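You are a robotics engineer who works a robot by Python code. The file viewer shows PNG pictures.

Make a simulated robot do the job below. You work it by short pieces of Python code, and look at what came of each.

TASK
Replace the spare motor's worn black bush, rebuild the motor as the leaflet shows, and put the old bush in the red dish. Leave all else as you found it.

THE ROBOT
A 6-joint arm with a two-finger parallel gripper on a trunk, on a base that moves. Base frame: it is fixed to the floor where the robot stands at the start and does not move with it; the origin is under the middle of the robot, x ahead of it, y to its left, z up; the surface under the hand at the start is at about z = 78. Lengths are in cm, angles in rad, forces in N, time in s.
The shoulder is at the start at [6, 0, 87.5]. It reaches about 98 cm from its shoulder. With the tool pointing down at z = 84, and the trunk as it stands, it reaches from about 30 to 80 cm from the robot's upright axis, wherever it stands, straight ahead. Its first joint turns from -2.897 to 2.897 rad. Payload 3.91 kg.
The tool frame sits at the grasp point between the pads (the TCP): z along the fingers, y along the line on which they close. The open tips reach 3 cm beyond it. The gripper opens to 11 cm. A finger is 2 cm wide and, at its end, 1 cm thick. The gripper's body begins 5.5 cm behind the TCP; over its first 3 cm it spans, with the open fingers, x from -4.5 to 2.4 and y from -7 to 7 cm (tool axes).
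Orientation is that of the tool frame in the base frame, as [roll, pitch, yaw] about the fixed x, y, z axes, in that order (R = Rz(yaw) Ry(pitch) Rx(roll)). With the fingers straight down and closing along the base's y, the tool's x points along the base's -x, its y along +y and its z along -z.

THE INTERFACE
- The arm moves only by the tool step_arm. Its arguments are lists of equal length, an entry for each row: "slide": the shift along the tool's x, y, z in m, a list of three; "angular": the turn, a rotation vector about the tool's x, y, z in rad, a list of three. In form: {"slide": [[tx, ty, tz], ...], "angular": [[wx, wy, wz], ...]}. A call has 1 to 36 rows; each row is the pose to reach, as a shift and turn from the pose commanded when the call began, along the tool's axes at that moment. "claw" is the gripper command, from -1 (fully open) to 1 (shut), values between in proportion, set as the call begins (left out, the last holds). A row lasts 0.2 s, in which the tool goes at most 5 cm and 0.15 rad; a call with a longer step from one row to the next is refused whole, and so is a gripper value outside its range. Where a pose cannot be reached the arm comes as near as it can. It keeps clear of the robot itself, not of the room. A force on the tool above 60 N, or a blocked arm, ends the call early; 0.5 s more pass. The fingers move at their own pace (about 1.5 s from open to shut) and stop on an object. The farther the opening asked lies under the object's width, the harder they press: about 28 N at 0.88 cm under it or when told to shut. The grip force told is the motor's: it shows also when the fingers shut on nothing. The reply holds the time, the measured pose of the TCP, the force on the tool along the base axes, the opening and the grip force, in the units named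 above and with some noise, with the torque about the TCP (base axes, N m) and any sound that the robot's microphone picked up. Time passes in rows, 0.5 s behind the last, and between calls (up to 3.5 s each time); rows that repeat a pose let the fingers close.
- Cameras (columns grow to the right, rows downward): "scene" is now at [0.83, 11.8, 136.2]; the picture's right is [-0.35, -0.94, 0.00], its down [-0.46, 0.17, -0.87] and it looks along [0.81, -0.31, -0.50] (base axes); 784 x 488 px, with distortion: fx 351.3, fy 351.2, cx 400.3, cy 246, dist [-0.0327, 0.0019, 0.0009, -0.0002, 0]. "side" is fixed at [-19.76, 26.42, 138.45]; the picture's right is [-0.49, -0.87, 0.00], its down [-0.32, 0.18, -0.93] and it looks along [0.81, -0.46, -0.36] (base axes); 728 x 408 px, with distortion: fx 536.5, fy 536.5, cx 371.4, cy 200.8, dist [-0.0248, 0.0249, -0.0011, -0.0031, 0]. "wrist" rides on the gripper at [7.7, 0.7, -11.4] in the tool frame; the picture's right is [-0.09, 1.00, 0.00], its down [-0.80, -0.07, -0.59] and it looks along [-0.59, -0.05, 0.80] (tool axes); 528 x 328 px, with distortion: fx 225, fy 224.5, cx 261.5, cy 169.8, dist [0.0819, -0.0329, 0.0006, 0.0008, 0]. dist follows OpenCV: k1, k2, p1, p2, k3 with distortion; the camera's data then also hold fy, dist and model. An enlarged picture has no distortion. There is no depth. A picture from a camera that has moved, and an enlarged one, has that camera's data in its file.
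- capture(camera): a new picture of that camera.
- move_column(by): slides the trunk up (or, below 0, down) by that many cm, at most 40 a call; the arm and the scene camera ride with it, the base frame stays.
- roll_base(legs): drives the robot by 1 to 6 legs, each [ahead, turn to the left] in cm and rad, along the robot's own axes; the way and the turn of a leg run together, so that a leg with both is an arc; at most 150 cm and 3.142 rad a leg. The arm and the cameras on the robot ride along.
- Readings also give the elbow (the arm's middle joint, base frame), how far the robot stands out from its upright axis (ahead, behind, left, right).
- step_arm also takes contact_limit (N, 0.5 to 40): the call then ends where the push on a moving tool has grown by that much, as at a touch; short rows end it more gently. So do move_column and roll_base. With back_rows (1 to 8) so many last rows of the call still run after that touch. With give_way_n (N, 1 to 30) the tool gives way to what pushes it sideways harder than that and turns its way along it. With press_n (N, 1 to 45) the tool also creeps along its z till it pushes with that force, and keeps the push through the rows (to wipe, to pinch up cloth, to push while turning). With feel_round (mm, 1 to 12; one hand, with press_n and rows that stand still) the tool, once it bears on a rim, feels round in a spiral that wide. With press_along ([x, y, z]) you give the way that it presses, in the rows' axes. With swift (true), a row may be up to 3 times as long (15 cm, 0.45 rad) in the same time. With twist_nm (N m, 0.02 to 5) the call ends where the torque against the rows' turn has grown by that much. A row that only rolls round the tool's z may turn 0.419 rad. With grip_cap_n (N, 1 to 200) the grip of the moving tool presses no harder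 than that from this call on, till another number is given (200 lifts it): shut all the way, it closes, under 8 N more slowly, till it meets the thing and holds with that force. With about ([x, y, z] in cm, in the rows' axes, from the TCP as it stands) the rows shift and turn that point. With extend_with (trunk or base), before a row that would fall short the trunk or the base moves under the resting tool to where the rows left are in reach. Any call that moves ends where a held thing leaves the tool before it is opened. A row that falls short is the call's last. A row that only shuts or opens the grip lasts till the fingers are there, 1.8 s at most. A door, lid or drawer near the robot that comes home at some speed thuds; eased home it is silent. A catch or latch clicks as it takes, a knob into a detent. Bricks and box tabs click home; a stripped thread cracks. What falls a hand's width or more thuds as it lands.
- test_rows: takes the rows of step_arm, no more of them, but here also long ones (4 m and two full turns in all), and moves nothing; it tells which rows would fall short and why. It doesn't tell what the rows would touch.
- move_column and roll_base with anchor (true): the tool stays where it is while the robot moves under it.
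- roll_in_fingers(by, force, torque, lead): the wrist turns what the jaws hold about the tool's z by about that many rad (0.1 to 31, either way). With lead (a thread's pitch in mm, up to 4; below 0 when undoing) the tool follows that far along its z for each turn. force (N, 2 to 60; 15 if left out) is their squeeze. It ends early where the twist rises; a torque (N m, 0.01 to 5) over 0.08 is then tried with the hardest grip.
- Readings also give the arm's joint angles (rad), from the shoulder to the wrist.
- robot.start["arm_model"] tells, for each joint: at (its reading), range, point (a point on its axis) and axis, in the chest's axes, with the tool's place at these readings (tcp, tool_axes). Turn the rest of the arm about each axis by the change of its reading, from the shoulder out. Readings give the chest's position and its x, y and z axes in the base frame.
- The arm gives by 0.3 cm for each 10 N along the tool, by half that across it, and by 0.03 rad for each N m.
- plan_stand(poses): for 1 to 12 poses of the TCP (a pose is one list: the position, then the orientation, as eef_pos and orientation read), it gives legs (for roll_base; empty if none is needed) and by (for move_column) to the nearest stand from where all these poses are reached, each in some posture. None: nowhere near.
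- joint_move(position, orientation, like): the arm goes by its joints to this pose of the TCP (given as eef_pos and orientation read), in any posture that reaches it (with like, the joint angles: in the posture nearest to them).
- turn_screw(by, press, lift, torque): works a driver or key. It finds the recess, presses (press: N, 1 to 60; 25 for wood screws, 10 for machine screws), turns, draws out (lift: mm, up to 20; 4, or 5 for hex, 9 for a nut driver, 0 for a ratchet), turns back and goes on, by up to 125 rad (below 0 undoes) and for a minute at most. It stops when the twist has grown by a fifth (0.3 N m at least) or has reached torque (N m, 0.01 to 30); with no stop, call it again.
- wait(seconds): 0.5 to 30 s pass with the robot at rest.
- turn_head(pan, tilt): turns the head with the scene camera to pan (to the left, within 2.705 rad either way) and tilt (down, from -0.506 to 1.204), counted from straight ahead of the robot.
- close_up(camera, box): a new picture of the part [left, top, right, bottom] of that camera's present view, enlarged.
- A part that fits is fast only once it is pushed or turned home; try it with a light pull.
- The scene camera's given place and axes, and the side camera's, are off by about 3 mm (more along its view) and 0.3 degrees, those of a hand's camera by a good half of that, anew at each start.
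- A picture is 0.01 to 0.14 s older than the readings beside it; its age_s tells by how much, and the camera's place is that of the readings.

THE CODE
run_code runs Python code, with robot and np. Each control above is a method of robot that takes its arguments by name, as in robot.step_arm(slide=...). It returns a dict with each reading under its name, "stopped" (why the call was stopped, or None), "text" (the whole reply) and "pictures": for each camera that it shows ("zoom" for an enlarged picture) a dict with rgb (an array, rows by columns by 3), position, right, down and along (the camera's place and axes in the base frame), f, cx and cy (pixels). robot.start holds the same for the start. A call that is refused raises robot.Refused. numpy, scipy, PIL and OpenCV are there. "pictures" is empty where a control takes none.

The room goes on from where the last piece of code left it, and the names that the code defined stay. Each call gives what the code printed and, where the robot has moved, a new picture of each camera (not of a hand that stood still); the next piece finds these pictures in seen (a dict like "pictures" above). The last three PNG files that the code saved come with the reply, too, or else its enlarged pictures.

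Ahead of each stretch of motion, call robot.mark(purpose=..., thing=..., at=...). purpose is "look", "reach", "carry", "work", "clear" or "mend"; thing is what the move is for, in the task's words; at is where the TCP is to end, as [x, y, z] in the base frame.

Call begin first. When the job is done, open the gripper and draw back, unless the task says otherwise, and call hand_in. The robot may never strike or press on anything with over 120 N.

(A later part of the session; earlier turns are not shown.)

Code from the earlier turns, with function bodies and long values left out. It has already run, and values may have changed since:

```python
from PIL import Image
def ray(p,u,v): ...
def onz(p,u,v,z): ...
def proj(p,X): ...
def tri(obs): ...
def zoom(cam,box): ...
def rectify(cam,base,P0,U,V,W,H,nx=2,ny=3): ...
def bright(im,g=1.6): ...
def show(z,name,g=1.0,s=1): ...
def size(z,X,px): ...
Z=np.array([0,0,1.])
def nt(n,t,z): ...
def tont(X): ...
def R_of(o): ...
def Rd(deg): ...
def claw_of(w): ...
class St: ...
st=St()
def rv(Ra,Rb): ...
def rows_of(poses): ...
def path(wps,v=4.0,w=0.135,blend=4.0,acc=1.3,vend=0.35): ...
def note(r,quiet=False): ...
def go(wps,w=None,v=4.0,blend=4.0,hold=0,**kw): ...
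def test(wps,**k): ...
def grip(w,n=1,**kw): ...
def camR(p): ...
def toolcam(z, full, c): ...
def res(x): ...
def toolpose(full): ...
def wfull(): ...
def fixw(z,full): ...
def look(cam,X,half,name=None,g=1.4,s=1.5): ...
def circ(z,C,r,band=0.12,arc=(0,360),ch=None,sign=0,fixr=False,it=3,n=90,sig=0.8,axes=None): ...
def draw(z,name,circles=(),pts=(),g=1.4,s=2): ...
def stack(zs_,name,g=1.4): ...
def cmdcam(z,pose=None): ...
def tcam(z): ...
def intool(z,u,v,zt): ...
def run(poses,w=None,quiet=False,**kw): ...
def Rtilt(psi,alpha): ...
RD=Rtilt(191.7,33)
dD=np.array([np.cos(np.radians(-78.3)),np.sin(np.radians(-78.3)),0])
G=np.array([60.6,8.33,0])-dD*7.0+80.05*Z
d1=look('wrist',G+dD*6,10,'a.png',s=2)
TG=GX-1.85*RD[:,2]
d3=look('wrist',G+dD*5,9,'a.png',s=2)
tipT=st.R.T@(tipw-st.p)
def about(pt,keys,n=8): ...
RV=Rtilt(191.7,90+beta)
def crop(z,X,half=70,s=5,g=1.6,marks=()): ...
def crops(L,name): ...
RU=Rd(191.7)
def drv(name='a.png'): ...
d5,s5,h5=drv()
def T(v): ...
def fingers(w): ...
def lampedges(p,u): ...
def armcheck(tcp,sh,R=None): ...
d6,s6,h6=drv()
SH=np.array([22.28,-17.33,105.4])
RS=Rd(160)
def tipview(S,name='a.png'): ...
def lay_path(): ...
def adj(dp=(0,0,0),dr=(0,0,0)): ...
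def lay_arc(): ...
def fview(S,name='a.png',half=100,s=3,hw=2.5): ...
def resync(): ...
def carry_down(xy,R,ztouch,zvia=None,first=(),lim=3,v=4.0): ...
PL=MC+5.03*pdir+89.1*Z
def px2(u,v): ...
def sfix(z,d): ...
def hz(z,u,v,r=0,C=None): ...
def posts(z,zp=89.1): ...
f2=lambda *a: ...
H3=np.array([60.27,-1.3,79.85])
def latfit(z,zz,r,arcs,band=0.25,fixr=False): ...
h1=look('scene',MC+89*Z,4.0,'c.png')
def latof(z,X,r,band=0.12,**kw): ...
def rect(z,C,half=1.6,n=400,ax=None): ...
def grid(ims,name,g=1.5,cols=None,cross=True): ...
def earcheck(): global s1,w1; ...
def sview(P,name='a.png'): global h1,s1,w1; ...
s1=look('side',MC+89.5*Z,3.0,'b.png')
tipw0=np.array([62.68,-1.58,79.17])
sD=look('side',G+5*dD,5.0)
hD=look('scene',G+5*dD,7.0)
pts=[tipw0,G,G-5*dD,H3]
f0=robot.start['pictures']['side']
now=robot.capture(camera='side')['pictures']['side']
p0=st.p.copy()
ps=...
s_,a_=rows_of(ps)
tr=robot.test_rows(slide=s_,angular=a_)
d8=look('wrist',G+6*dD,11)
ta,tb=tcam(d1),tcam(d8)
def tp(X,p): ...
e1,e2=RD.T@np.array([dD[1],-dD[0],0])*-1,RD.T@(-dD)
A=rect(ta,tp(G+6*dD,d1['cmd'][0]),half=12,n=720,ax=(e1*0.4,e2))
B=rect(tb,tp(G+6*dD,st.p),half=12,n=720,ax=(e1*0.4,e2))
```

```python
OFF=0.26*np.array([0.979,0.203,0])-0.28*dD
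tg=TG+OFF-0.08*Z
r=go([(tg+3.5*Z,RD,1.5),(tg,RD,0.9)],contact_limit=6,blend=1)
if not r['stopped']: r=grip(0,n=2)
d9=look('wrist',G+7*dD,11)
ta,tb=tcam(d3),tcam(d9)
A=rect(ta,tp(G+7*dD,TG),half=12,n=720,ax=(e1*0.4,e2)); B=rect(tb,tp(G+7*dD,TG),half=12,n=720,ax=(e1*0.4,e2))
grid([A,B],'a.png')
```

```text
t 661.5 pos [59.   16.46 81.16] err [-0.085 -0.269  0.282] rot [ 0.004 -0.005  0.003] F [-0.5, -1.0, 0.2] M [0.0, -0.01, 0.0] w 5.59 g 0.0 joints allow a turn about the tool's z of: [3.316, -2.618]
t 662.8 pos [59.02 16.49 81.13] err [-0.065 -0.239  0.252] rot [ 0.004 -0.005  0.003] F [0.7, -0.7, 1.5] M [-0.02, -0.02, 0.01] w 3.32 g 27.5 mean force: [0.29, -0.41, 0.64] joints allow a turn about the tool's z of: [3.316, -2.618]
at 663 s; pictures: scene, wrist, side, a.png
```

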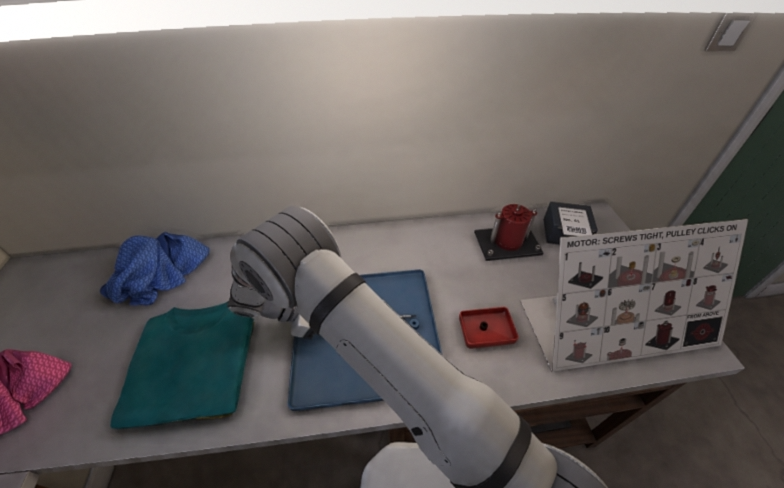

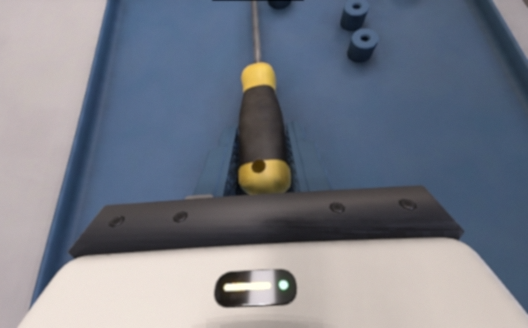

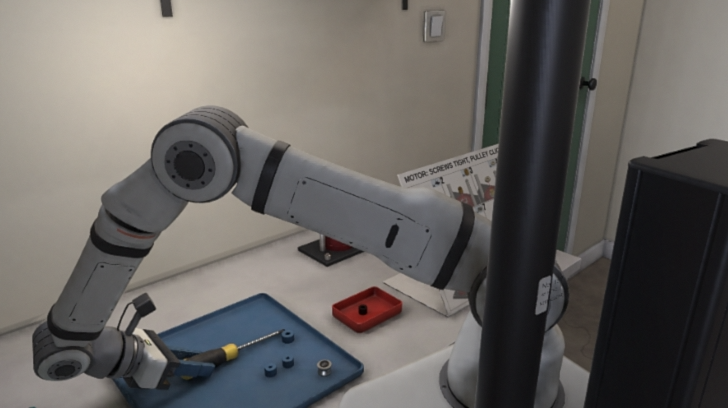

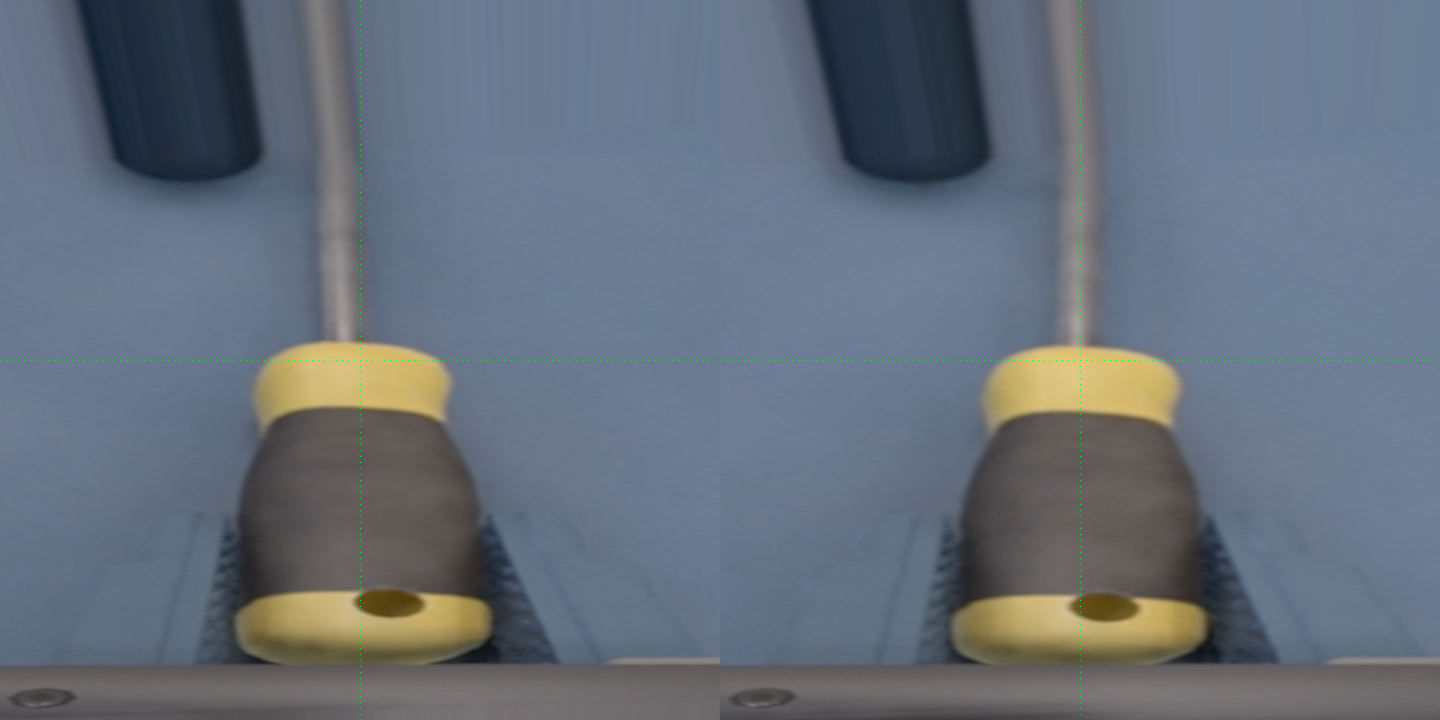

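```python
robot.mark(purpose='carry',thing='screwdriver',at=[60.4,-2.1,99.3])
H3a=np.array([60.3,-1.42,79.85])
tipw=T(tipT); print(tipw)
ks=about(tipT,[(tipw+3.5*Z,RD),(H3a+2.5*Z,RV),(H3a+0.9*Z,RV)])
ks[-1]=(ks[-1][0],ks[-1][1],1.0)
r=go(ks,blend=1.5)
def hview(P,name='a.png',half=2):
    global s1,h1
    s1=look('side',P+0.6*Z,2.0); h1=look('scene',P+0.6*Z,2.0)
    v=P[:2]-h1['position'][:2]; v/=np.linalg.norm(v); lh=np.array([v[1],-v[0],0])
    v=P[:2]-s1['position'][:2]; v/=np.linalg.norm(v); ls=np.array([v[1],-v[0],0])
    grid([rect(s1,P+0.6*Z,half=half,ax=(ls,-Z)),rect(h1,P+0.6*Z,half=half,ax=(lh,-Z))],name,g=1.7)
    print('side lat',ls,'head lat',lh); return ls,lh
hview(H3a)
w1=look('wrist',H3a+0.5*Z,3,'b.png')
```

```text
[62.878 -1.253 79.09 ]
t 666.6 pos [60.34 -2.63 99.35] err [-0.084 -0.281  0.16 ] rot [ 0.    -0.     0.008] F [0.2, -0.6, -1.1] M [0.0, 0.01, 0.03] w 3.26 g 27.7 joints allow a turn about the tool's z of: [5.061, -0.698]
side lat [-0.328 -0.945  0.   ] head lat [ 0.018 -1.     0.   ]
at 667 s; pictures: scene, wrist, side, a.png, b.png
```

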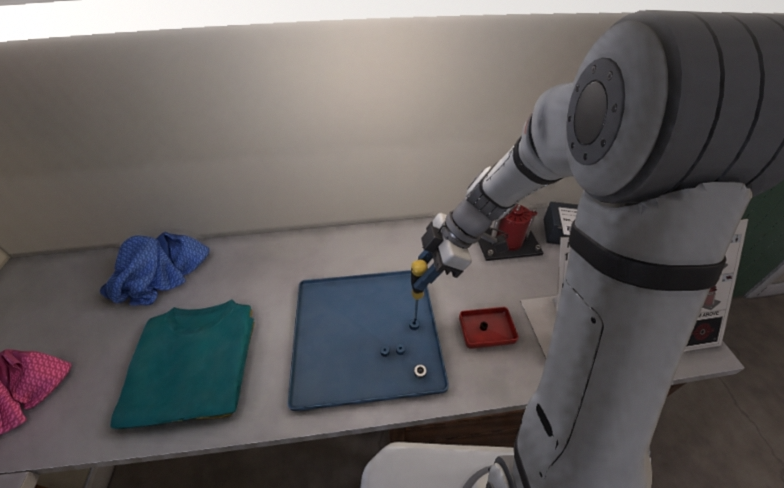

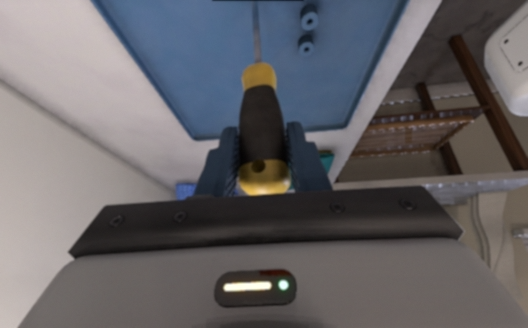

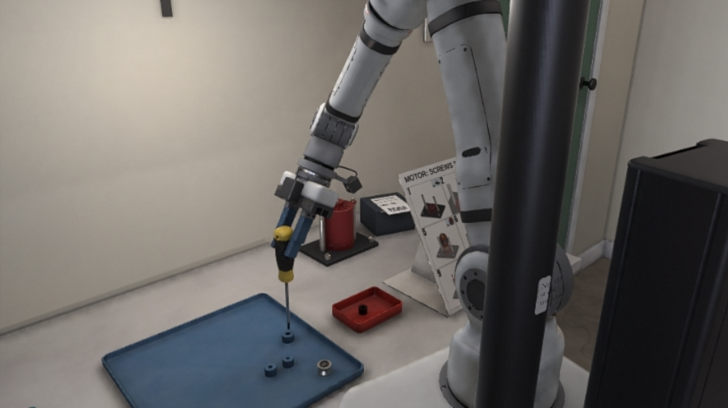

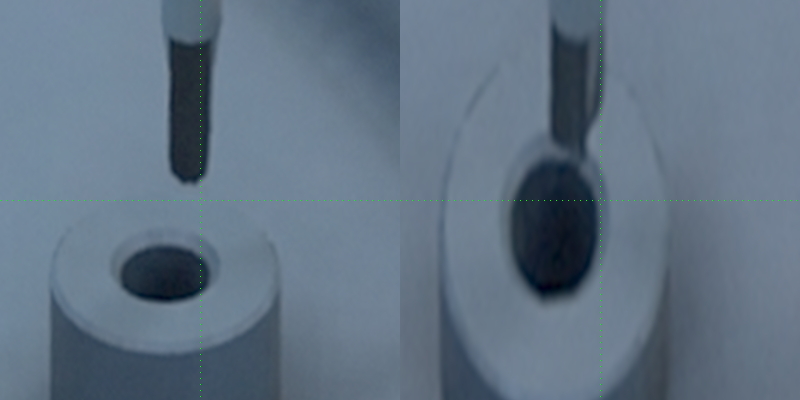

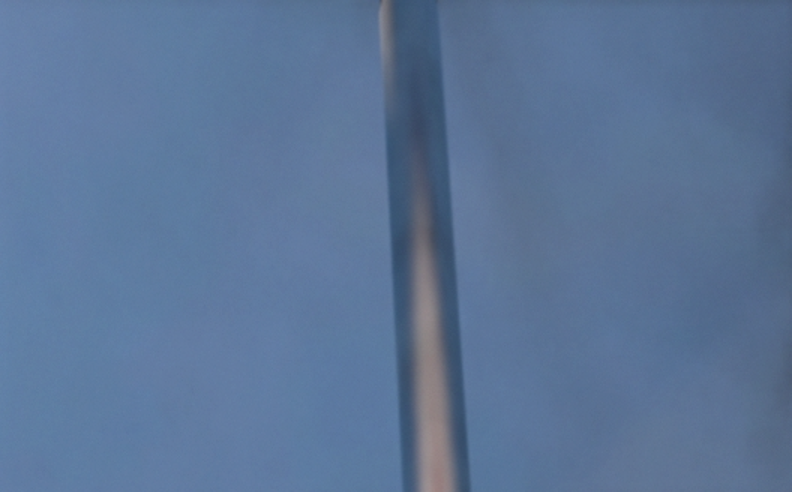

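```python
dxy=np.array([0.09,0.22,0])
r=go([(st.p+dxy-0.4*Z,RV,0.5),(st.p+dxy-1.97*Z,RV,0.45)],contact_limit=4,blend=0.2)
hview(H3a)
for e in st.log:
    if 'turned' in e['text'] or 'twist' in e['text']:
        known=('eef_pos','orientation','force:','moment','grip_','joint angles','elbow','trunk travel','robot x','stands out','chest','head pan','stops so far')
        print([l_ for l_ in e['text'].split('\n') if not l_.startswith(known)], e['eef_pos'])
stack([s5,h5,s6,h6],'b.png'); show(d6,'c.png',1.4,1.5)
```

```text
t 668.0 pos [60.46 -2.39 97.39] err [-0.054 -0.261  0.17 ] rot [ 0.    -0.     0.006] F [0.6, -0.5, -0.3] M [-0.03, -0.02, -0.02] w 3.26 g 27.8 joints allow a turn about the tool's z of: [5.236, -0.698]
side lat [-0.328 -0.945  0.   ] head lat [ 0.018 -1.     0.   ]
['time_s: 120.8', 'turned: -15.149'] [89.73, -21.63, 106.64]
['time_s: 168.2', 'turned: -15.917'] [89.48, -21.55, 107.05]
['time_s: 232.6', 'turned: -14.277'] [91.78, -31.47, 106.78]
['time_s: 279.0', 'turned: -15.935'] [92.01, -31.33, 106.86]
at 668 s; pictures: scene, wrist, side, a.png, b.png, c.png
```

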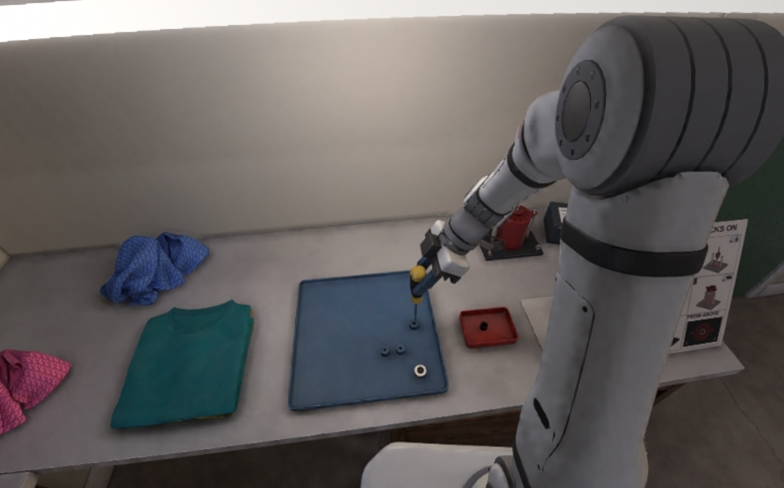

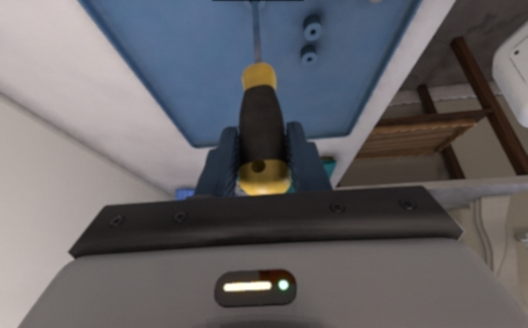

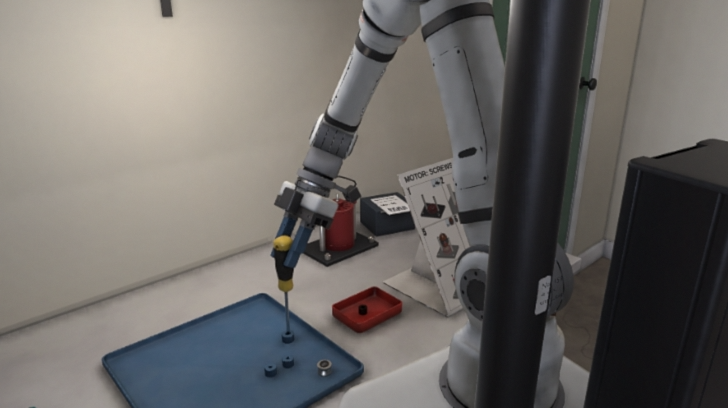

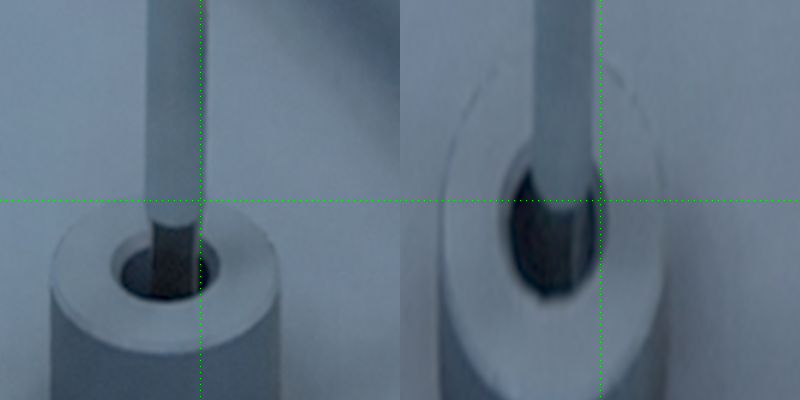

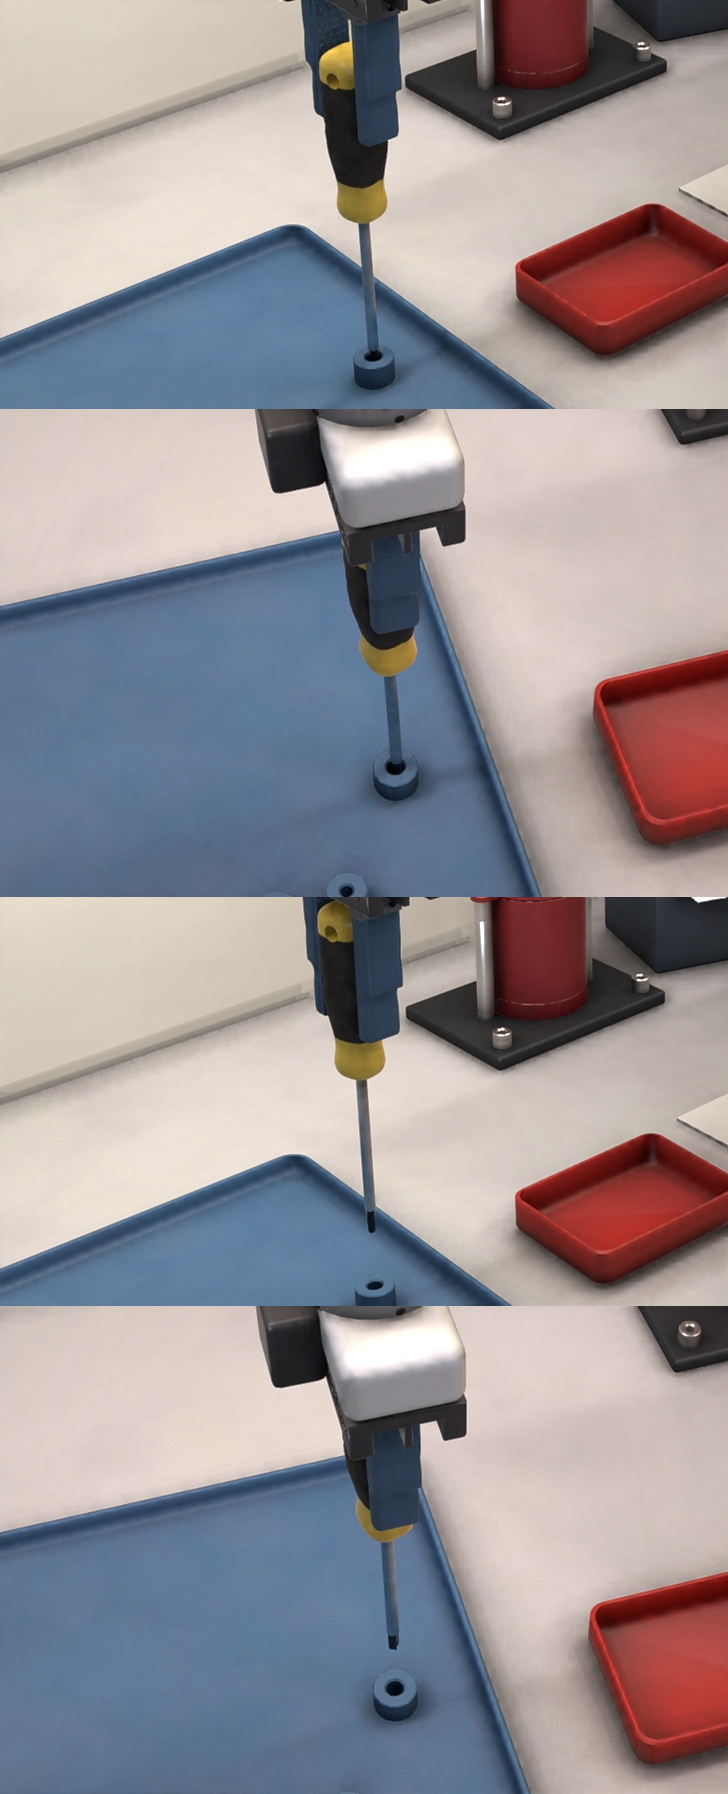

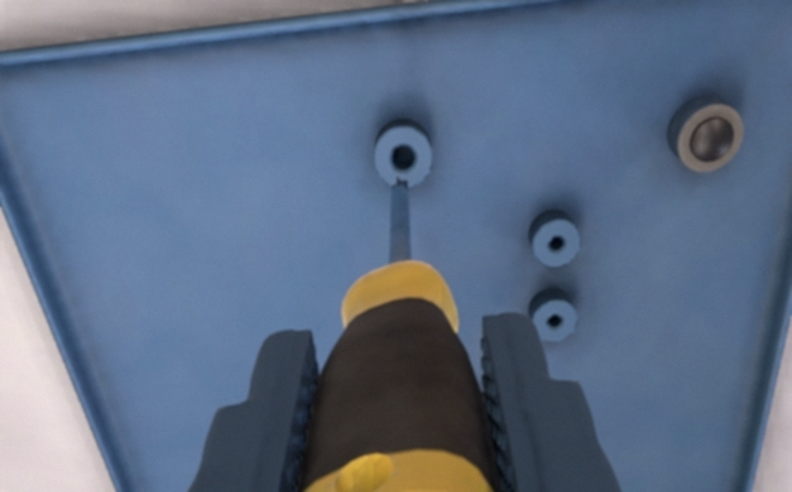

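```python
robot.mark(purpose='work',thing='screwdriver',at=[60.37,-1.1,97.6])
c=np.array([-0.3,0,1.4]); pf=np.array([60.37,-1.1,97.59])
ks=about(c,[(pf+RU@c,RU)])
ps=path(ks,w=0.07,blend=0.3)
r=run([(st.p,st.R)]+ps,w=0,grip_cap_n=5,contact_limit=8)
z,s_,h_=drv()
t=tcam(z)
print('holder',circ(t,[0,0,st.mp[2]-79.87],1.15,band=0.3,arc=(-130,130)))
ax_pts=[np.array([0,0,k]) for k in (-1,3,6,9,12,15,17.7)]
draw(t,'a.png',pts=ax_pts,s=2)
```

```text
t 670.8 pos [60.1  -1.28 97.71] err [-0.27 -0.18  0.12] rot [ 0.    -0.002  0.006] F [0.3, 0.5, -1.0] M [0.07, 0.02, 0.02] w 3.19 g 4.5 joints allow a turn about the tool's z of: [4.363, -1.571]
holder (array([ 0.054, -0.06 , 17.84 ]), 1.103, 0.0133)
at 671 s; pictures: scene, wrist, side, b.png, a.png
```

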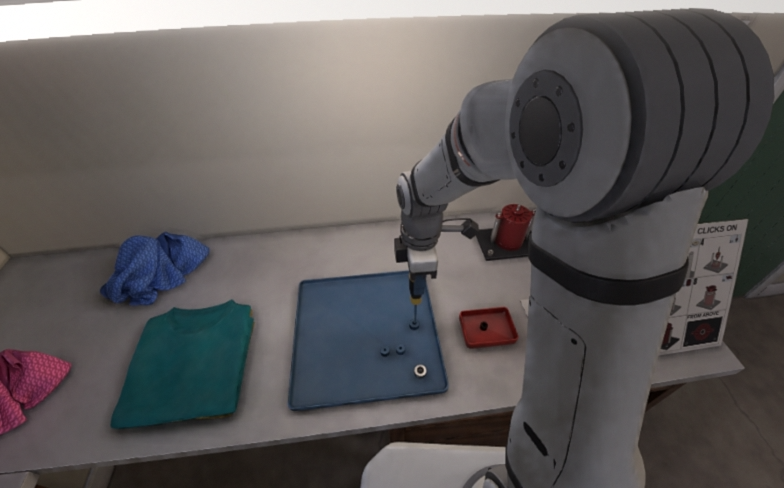

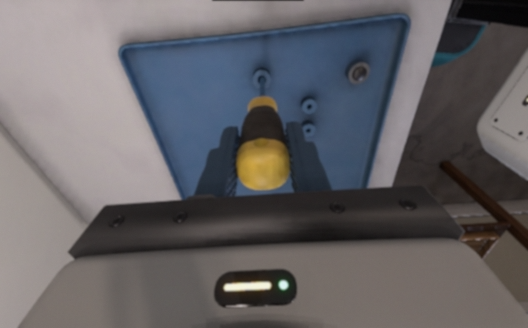

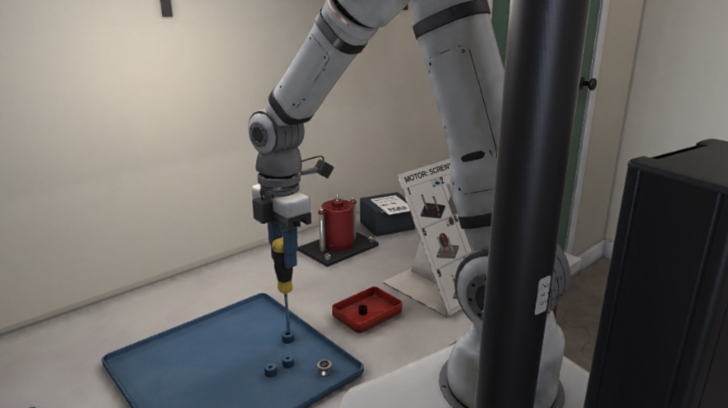

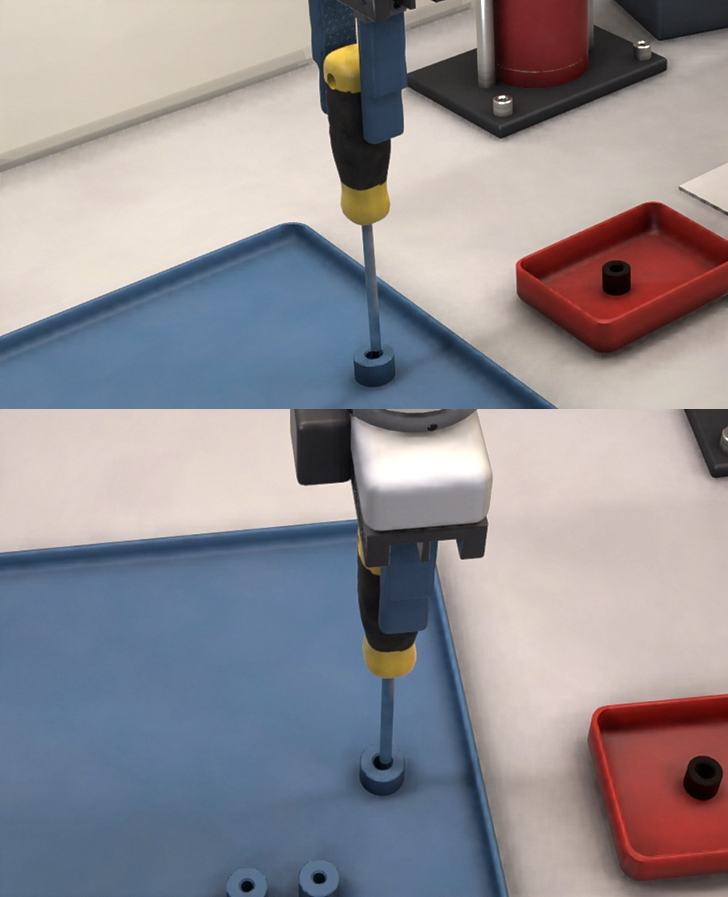

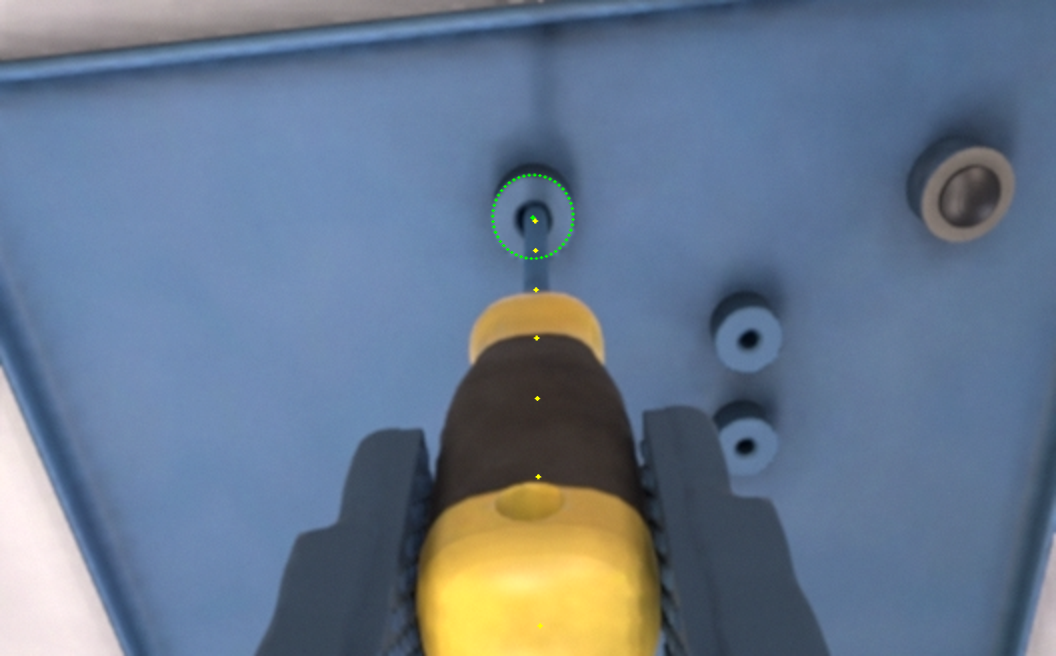

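```python
r=go([(T([0.13,0,3.0]),RU,0.45)],w=0,grip_cap_n=4,contact_limit=25)
r=grip(0,n=3,grip_cap_n=200)
z,s_,h_=drv(); t=tcam(z)
print('holder',circ(t,[0,0,st.mp[2]-79.87],1.15,band=0.3,arc=(-130,130)))
draw(t,'a.png',pts=[np.array([0,0,k]) for k in (-1,3,6,9,12,14.8)],s=2)
hview(H3a,'c.png')
```

```text
t 672.8 pos [60.28 -1.49 95.08] err [-0.116 -0.263  0.49 ] rot [-0.    -0.004  0.006] F [-0.4, 0.3, 7.3] M [-0.02, 0.0, 0.04] w 3.19 g 4.8 joints allow a turn about the tool's z of: [4.363, -1.571]
t 673.5 pos [60.3  -1.49 95.07] err [-0.096 -0.263  0.48 ] rot [-0.003 -0.007  0.005] F [0.2, -0.6, 8.8] M [0.05, 0.09, 0.0] w 3.15 g 27.2 mean force: [-0.55, -0.19, 8.33] joints allow a turn about the tool's z of: [4.363, -1.571]
holder (array([-0.156, -0.002, 15.2  ]), 1.118, 0.0074)
side lat [-0.328 -0.945  0.   ] head lat [ 0.018 -1.     0.   ]
at 674 s; pictures: scene, wrist, side, b.png, a.png, c.png
```

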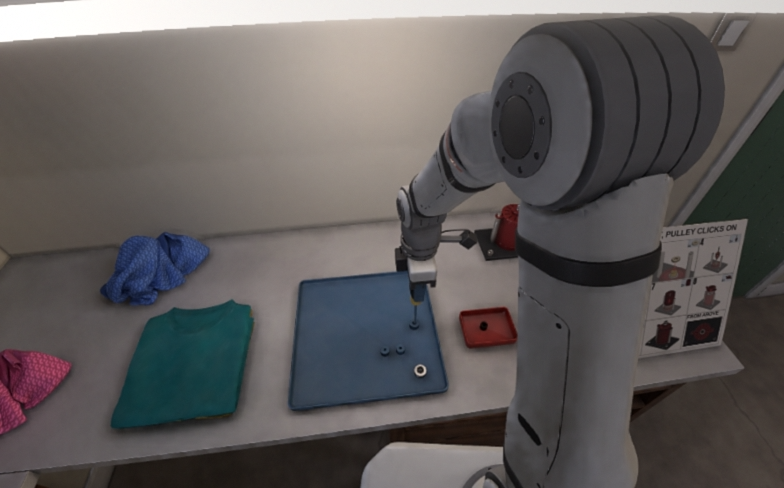

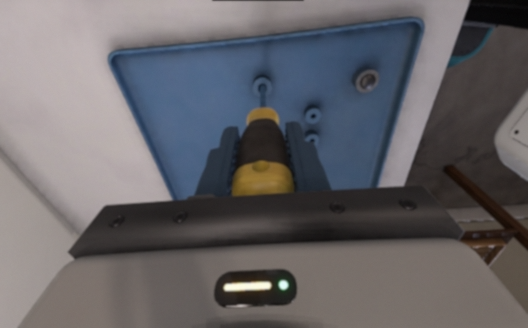

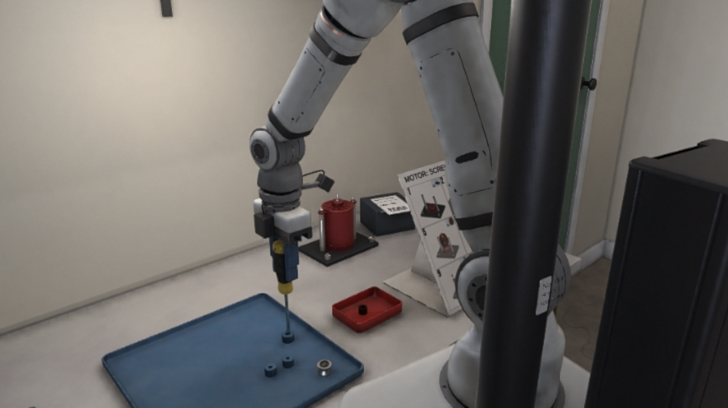

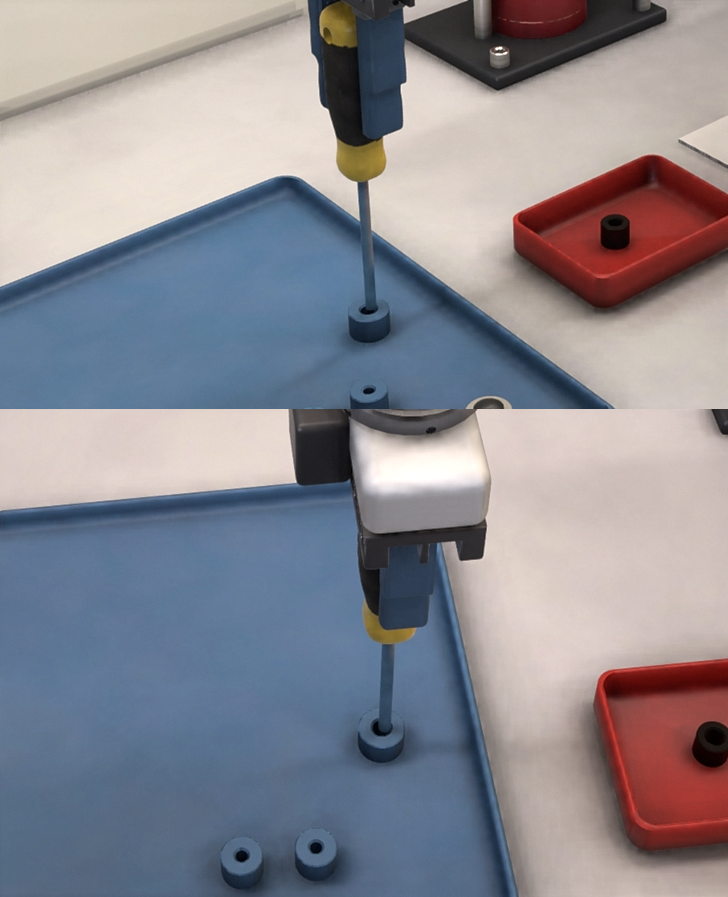

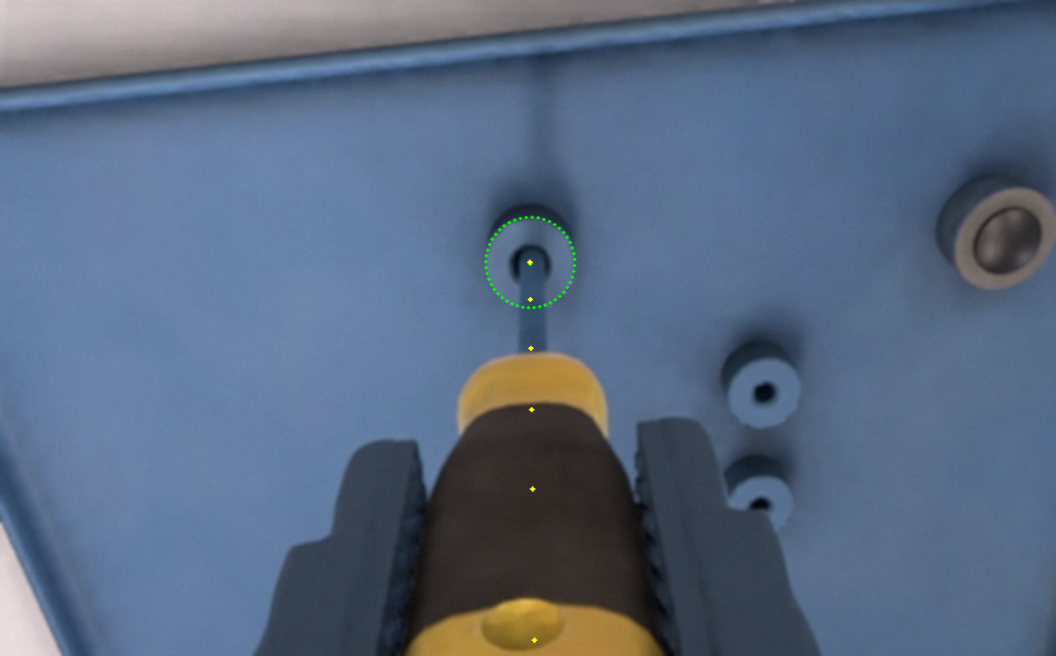

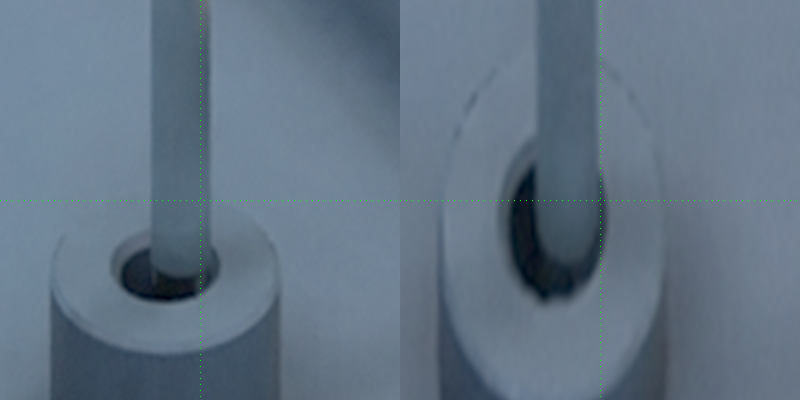

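```python
LT=16.75
robot.mark(purpose='carry',thing='screwdriver',at=[89.66,-21.65,107.8])
p0=st.p.copy(); SLh=np.array([89.68,-21.62,90.35+LT+0.7])
ps=path([(p0+4.5*Z,RU,1.5),(nt(71,-30,102.5),Rd(178)),(nt(78.5,-38.5,108.3),Rd(163)),(SLh+0.5*Z,RS,2.0),(SLh,RS,0.5)],blend=2.5)
for p,R in ps: print(np.round(tont(p-LT*Z),1),armcheck(p,SH))
```

```text
[ 58.3 -15.8  79. ] d 42.8 elbow z 142.6 lamp 12.7 easel 25.1
[ 58.3 -15.8  80.4] d 43.2 elbow z 143.0 lamp 12.5 easel 25.7
[ 58.5 -16.1  81.8] d 43.8 elbow z 143.3 lamp 12.1 easel 26.1
[ 59.6 -17.3  82.7] d 44.9 elbow z 143.2 lamp 11.2 easel 25.6
[ 61.6 -19.5  83.2] d 46.8 elbow z 142.8 lamp 10.0 easel 24.1
[ 64.1 -22.3  83.9] d 49.3 elbow z 142.2 lamp 8.5 easel 22.7
[ 66.6 -25.1  84.6] d 52.0 elbow z 141.5 lamp 7.1 easel 21.8
[ 69.1 -27.9  85.2] d 54.8 elbow z 140.5 lamp 6.0 easel 21.3
[ 71.6 -30.7  86.3] d 57.7 elbow z 139.5 lamp 4.9 easel 21.7
[ 73.9 -33.2  88. ] d 60.8 elbow z 138.5 lamp 3.7 easel 22.9
[ 76.  -35.7  89.6] d 63.8 elbow z 137.3 lamp 2.9 easel 24.2
[ 77.7 -37.6  90.9] d 66.2 elbow z 136.1 lamp 2.5 easel 25.5
[ 79.  -39.1  91.4] d 67.9 elbow z 135.0 lamp 2.5 easel 26.0
[ 80.1 -40.6  91.6] d 69.4 elbow z 133.7 lamp 2.9 easel 25.7
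[ 81.2 -42.   91.6] d 70.7 elbow z 132.4 lamp 3.4 easel 25.3
[ 81.7 -42.7  91.5] d 71.4 elbow z 131.7 lamp 3.8 easel 25.0
[ 81.8 -42.7  91. ] d 71.3 elbow z 131.6 lamp 4.0 easel 24.7
at 674 s; pictures: none, as the robot has not moved
```

```python
ps=path([(p0+4.5*Z,RU,1.5),(nt(71,-30,102.0),Rd(178)),(nt(79.3,-39.5,107.9),Rd(163)),(SLh+0.15*Z,RS,1.5),(SLh,RS,0.3)],blend=2.0)
r=run(ps)
def dview(P,name='a.png'):
    global w1,s1,h1
    w1=look('wrist',P+1.3*Z,2.5); s1=look('side',P+1.4*Z,2.0); h1=look('scene',P+1.4*Z,2.0)
    v=P[:2]-h1['position'][:2]; v/=np.linalg.norm(v); lh=np.array([v[1],-v[0],0])
    v=P[:2]-s1['position'][:2]; v/=np.linalg.norm(v); ls=np.array([v[1],-v[0],0])
    t=tcam(w1)
    grid([rect(s1,P+1.4*Z,half=2,ax=(ls,-Z)),rect(h1,P+1.4*Z,half=2,ax=(lh,-Z)),rect(t,np.array([0,0,LT+0.7]),half=2,ax=(np.array([0,1.,0]),np.array([-1.,0,0])))],name,g=1.7)
    print('side lat in tool',st.R.T@ls,'head lat in tool',st.R.T@lh)
dview(PL)
```

```text
t 677.4 pos [ 89.67 -21.74 107.99] err [-0.01 -0.12  0.19] rot [ 0.003 -0.002  0.003] F [0.9, 0.0, -1.8] M [0.02, 0.0, 0.0] w 3.15 g 27.5 joints allow a turn about the tool's z of: [4.189, -1.571]
side lat in tool [0.998 0.065 0.   ] head lat in tool [ 0.996 -0.092  0.   ]
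at 677 s; pictures: scene, wrist, side, a.png
```

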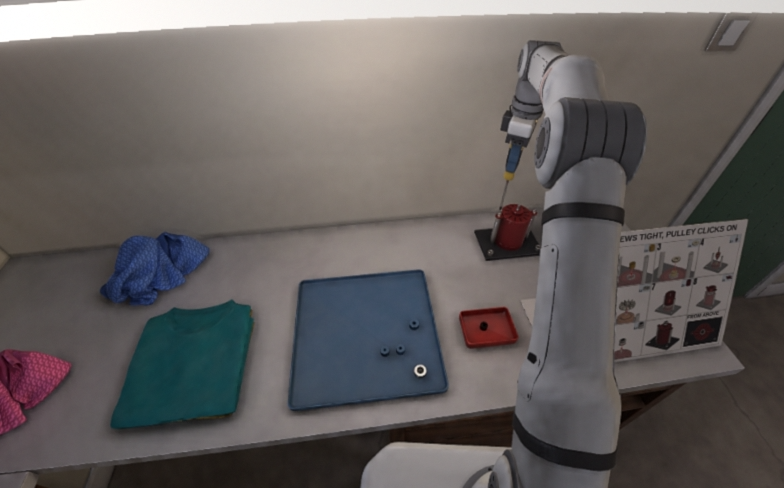

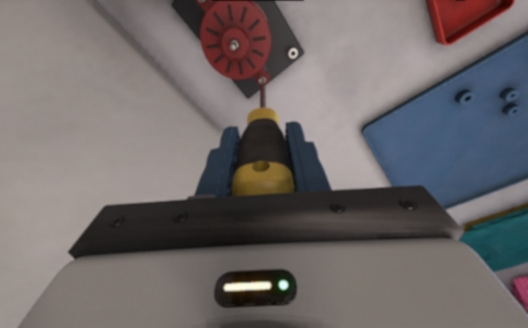

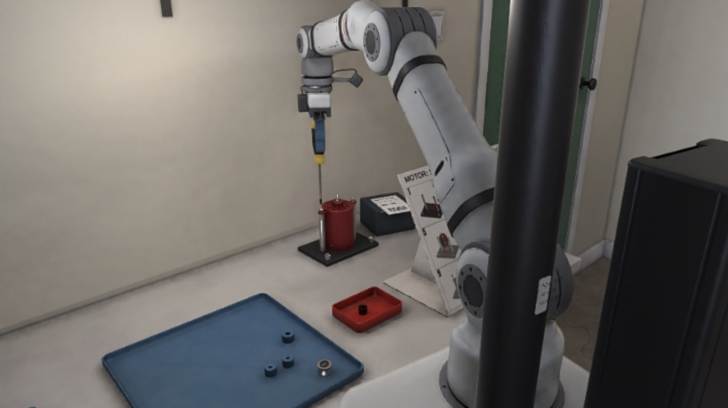

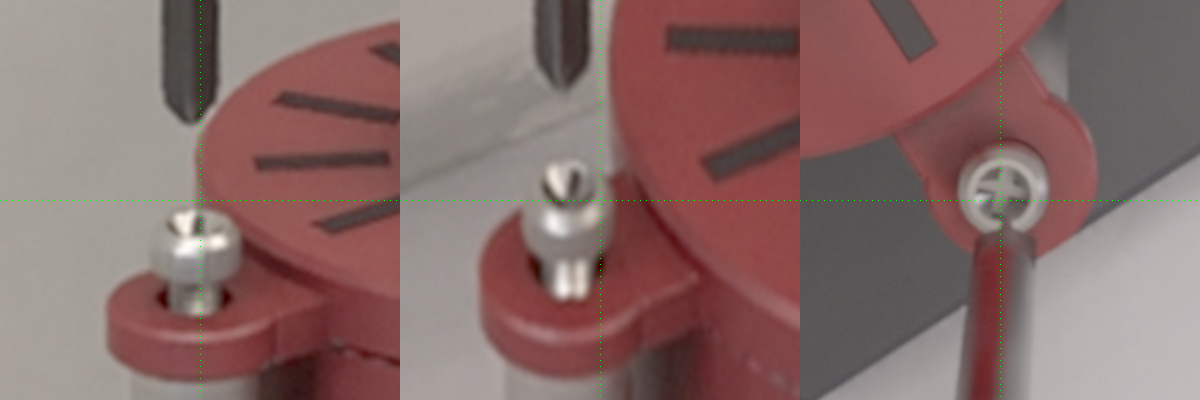

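```python
robot.mark(purpose='work',thing='screw',at=[89.66,-21.65,106.6])
r=go([(T([0.05,0,0.4]),RS,0.3)])
r=robot.turn_screw(by=45,press=10,lift=4)
note(r); resync(); dview(PL)
```

```text
t 678.1 pos [ 89.7  -21.68 107.52] err [ 0.037 -0.013  0.12 ] rot [ 0.003 -0.002  0.005] F [-0.1, -0.1, -1.2] M [-0.02, 0.02, 0.01] w 3.15 g 26.6 joints allow a turn about the tool's z of: [4.189, -1.571]
t 731.5 pos [ 89.66 -21.68 106.93] err [-0.003 -0.013 -0.47 ] rot [-0.009 -0.016  2.761] F [-0.4, -0.2, -1.0] M [-0.01, 0.02, 0.01] w 3.15 g 27.7 turned: 14.626
sync [ 89.616 -21.711 106.891] -41.75071537844256 [ 0.007  0.011 -1.   ]
side lat in tool [-0.951  0.31  -0.013] head lat in tool [-0.891  0.454 -0.012]
at 731 s; pictures: scene, wrist, side, a.png
```

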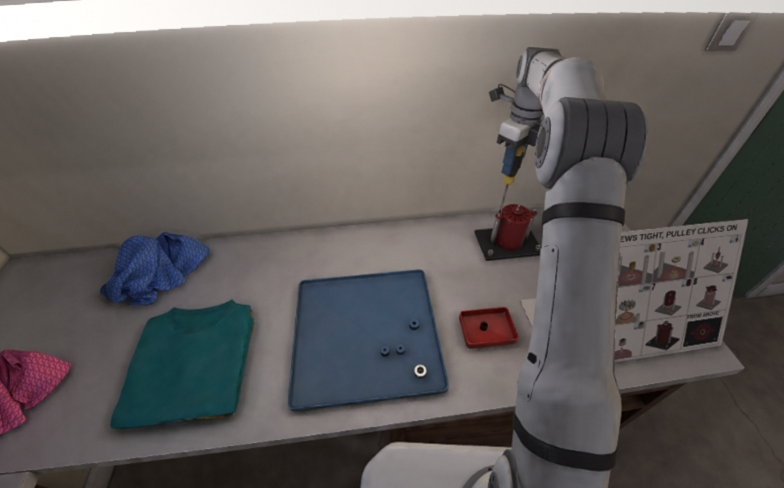

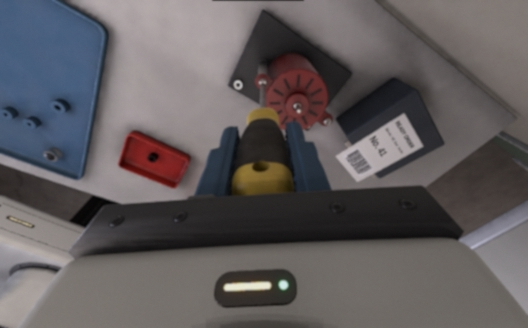

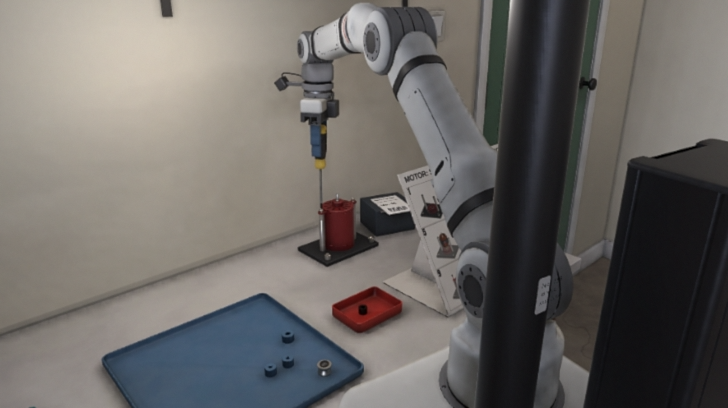

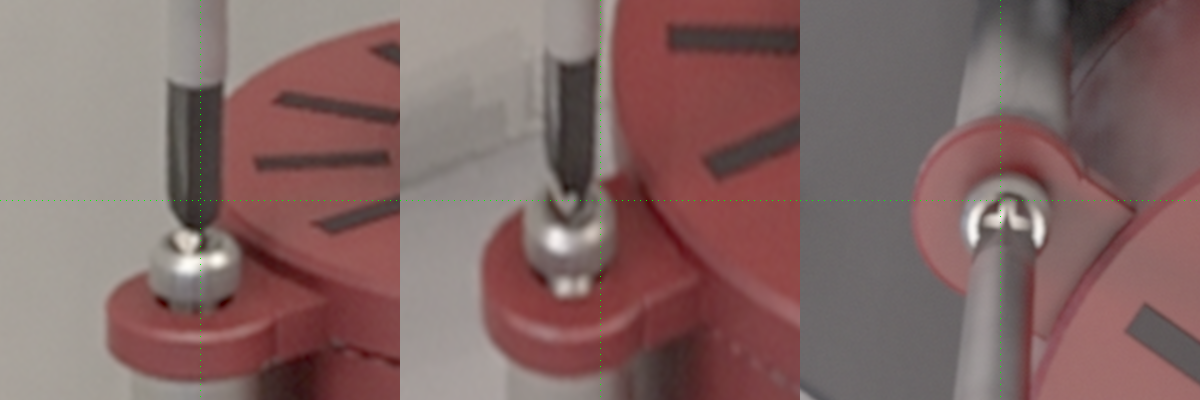

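```python
r=robot.turn_screw(by=30,press=10,lift=4)
note(r); print(r['stopped']); resync(); dview(PL)
```

```text
t 769.1 pos [ 89.52 -21.7  106.39] err [-0.096  0.011 -0.501] rot [-0.002 -0.003  0.516] F [-0.6, -0.8, 1.5] M [-0.02, -0.03, 0.03] w 3.15 g 26.7 turned: 12.078 stopped: the twist has grown
the twist has grown
sync [ 89.531 -21.661 106.258] -12.143830144084268 [ 0.004  0.013 -1.   ]
side lat in tool [-0.98  -0.2   -0.013] head lat in tool [-0.999 -0.045 -0.013]
at 769 s; pictures: scene, wrist, side, a.png
```

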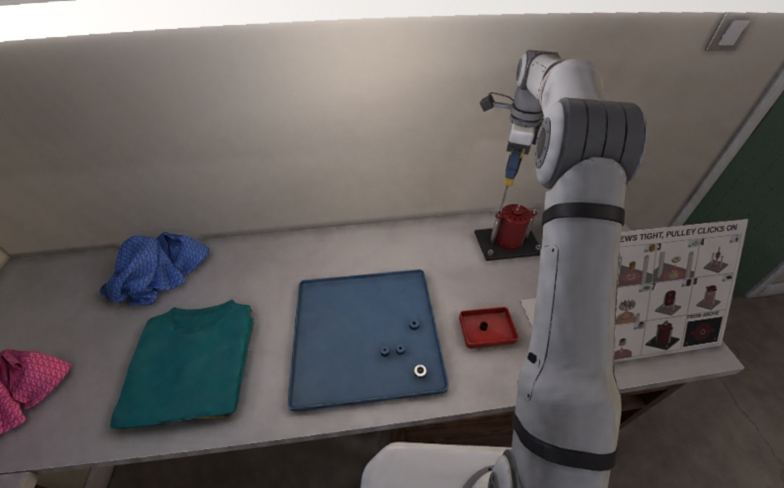

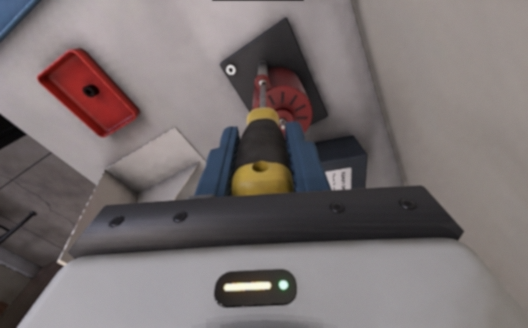

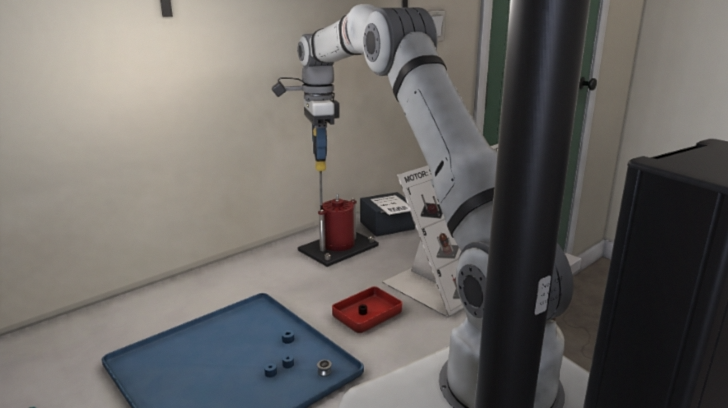

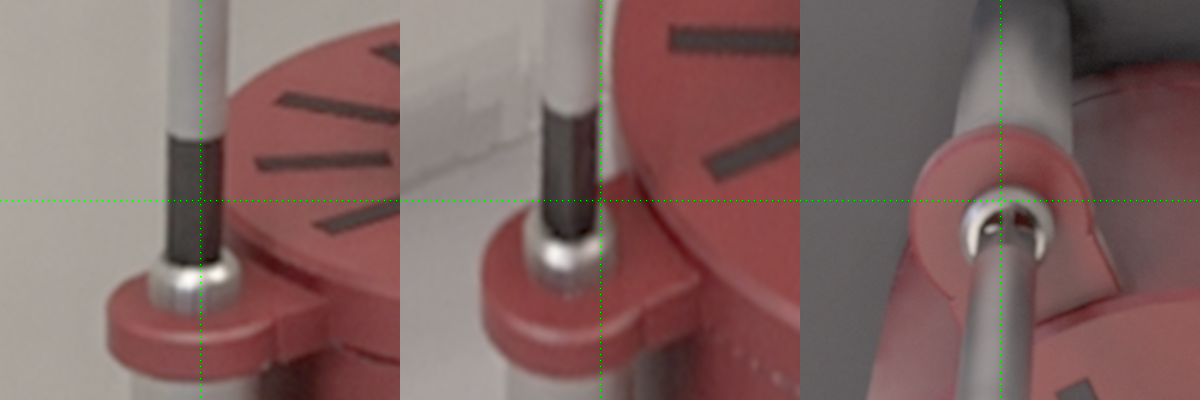

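```python
sidepos=s1['position']
cands=[]
for k,v in list(globals().items()):
    if isinstance(v,dict) and 'rgb' in v and 'position' in v and np.linalg.norm(np.array(v['position'])-sidepos)<0.1:
        try:
            uv=proj(v,PL); Hh,Ww=v['rgb'].shape[:2]
            if 20<uv[0]<Ww-20 and 20<uv[1]<Hh-20 and v['f']>1500: cands.append(k)
        except Exception as e: pass
print(cands)
v_=PL[:2]-sidepos[:2]; v_/=np.linalg.norm(v_); ls=np.array([v_[1],-v_[0],0])
ims=[rect(globals()[k],PL+0.6*Z,half=1.2,n=300,ax=(ls,-Z)) for k in cands]
while len(ims)%4: ims.append(np.zeros_like(ims[0]))
grid(ims,'a.png',cols=4,g=1.6)
```

```text
['zd', 'zH', 's1', 's2', 'sa', 'sb', 'sH0', 'SA', 'SB', 'sR0', 'sA']
at 769 s; pictures: a.png
```

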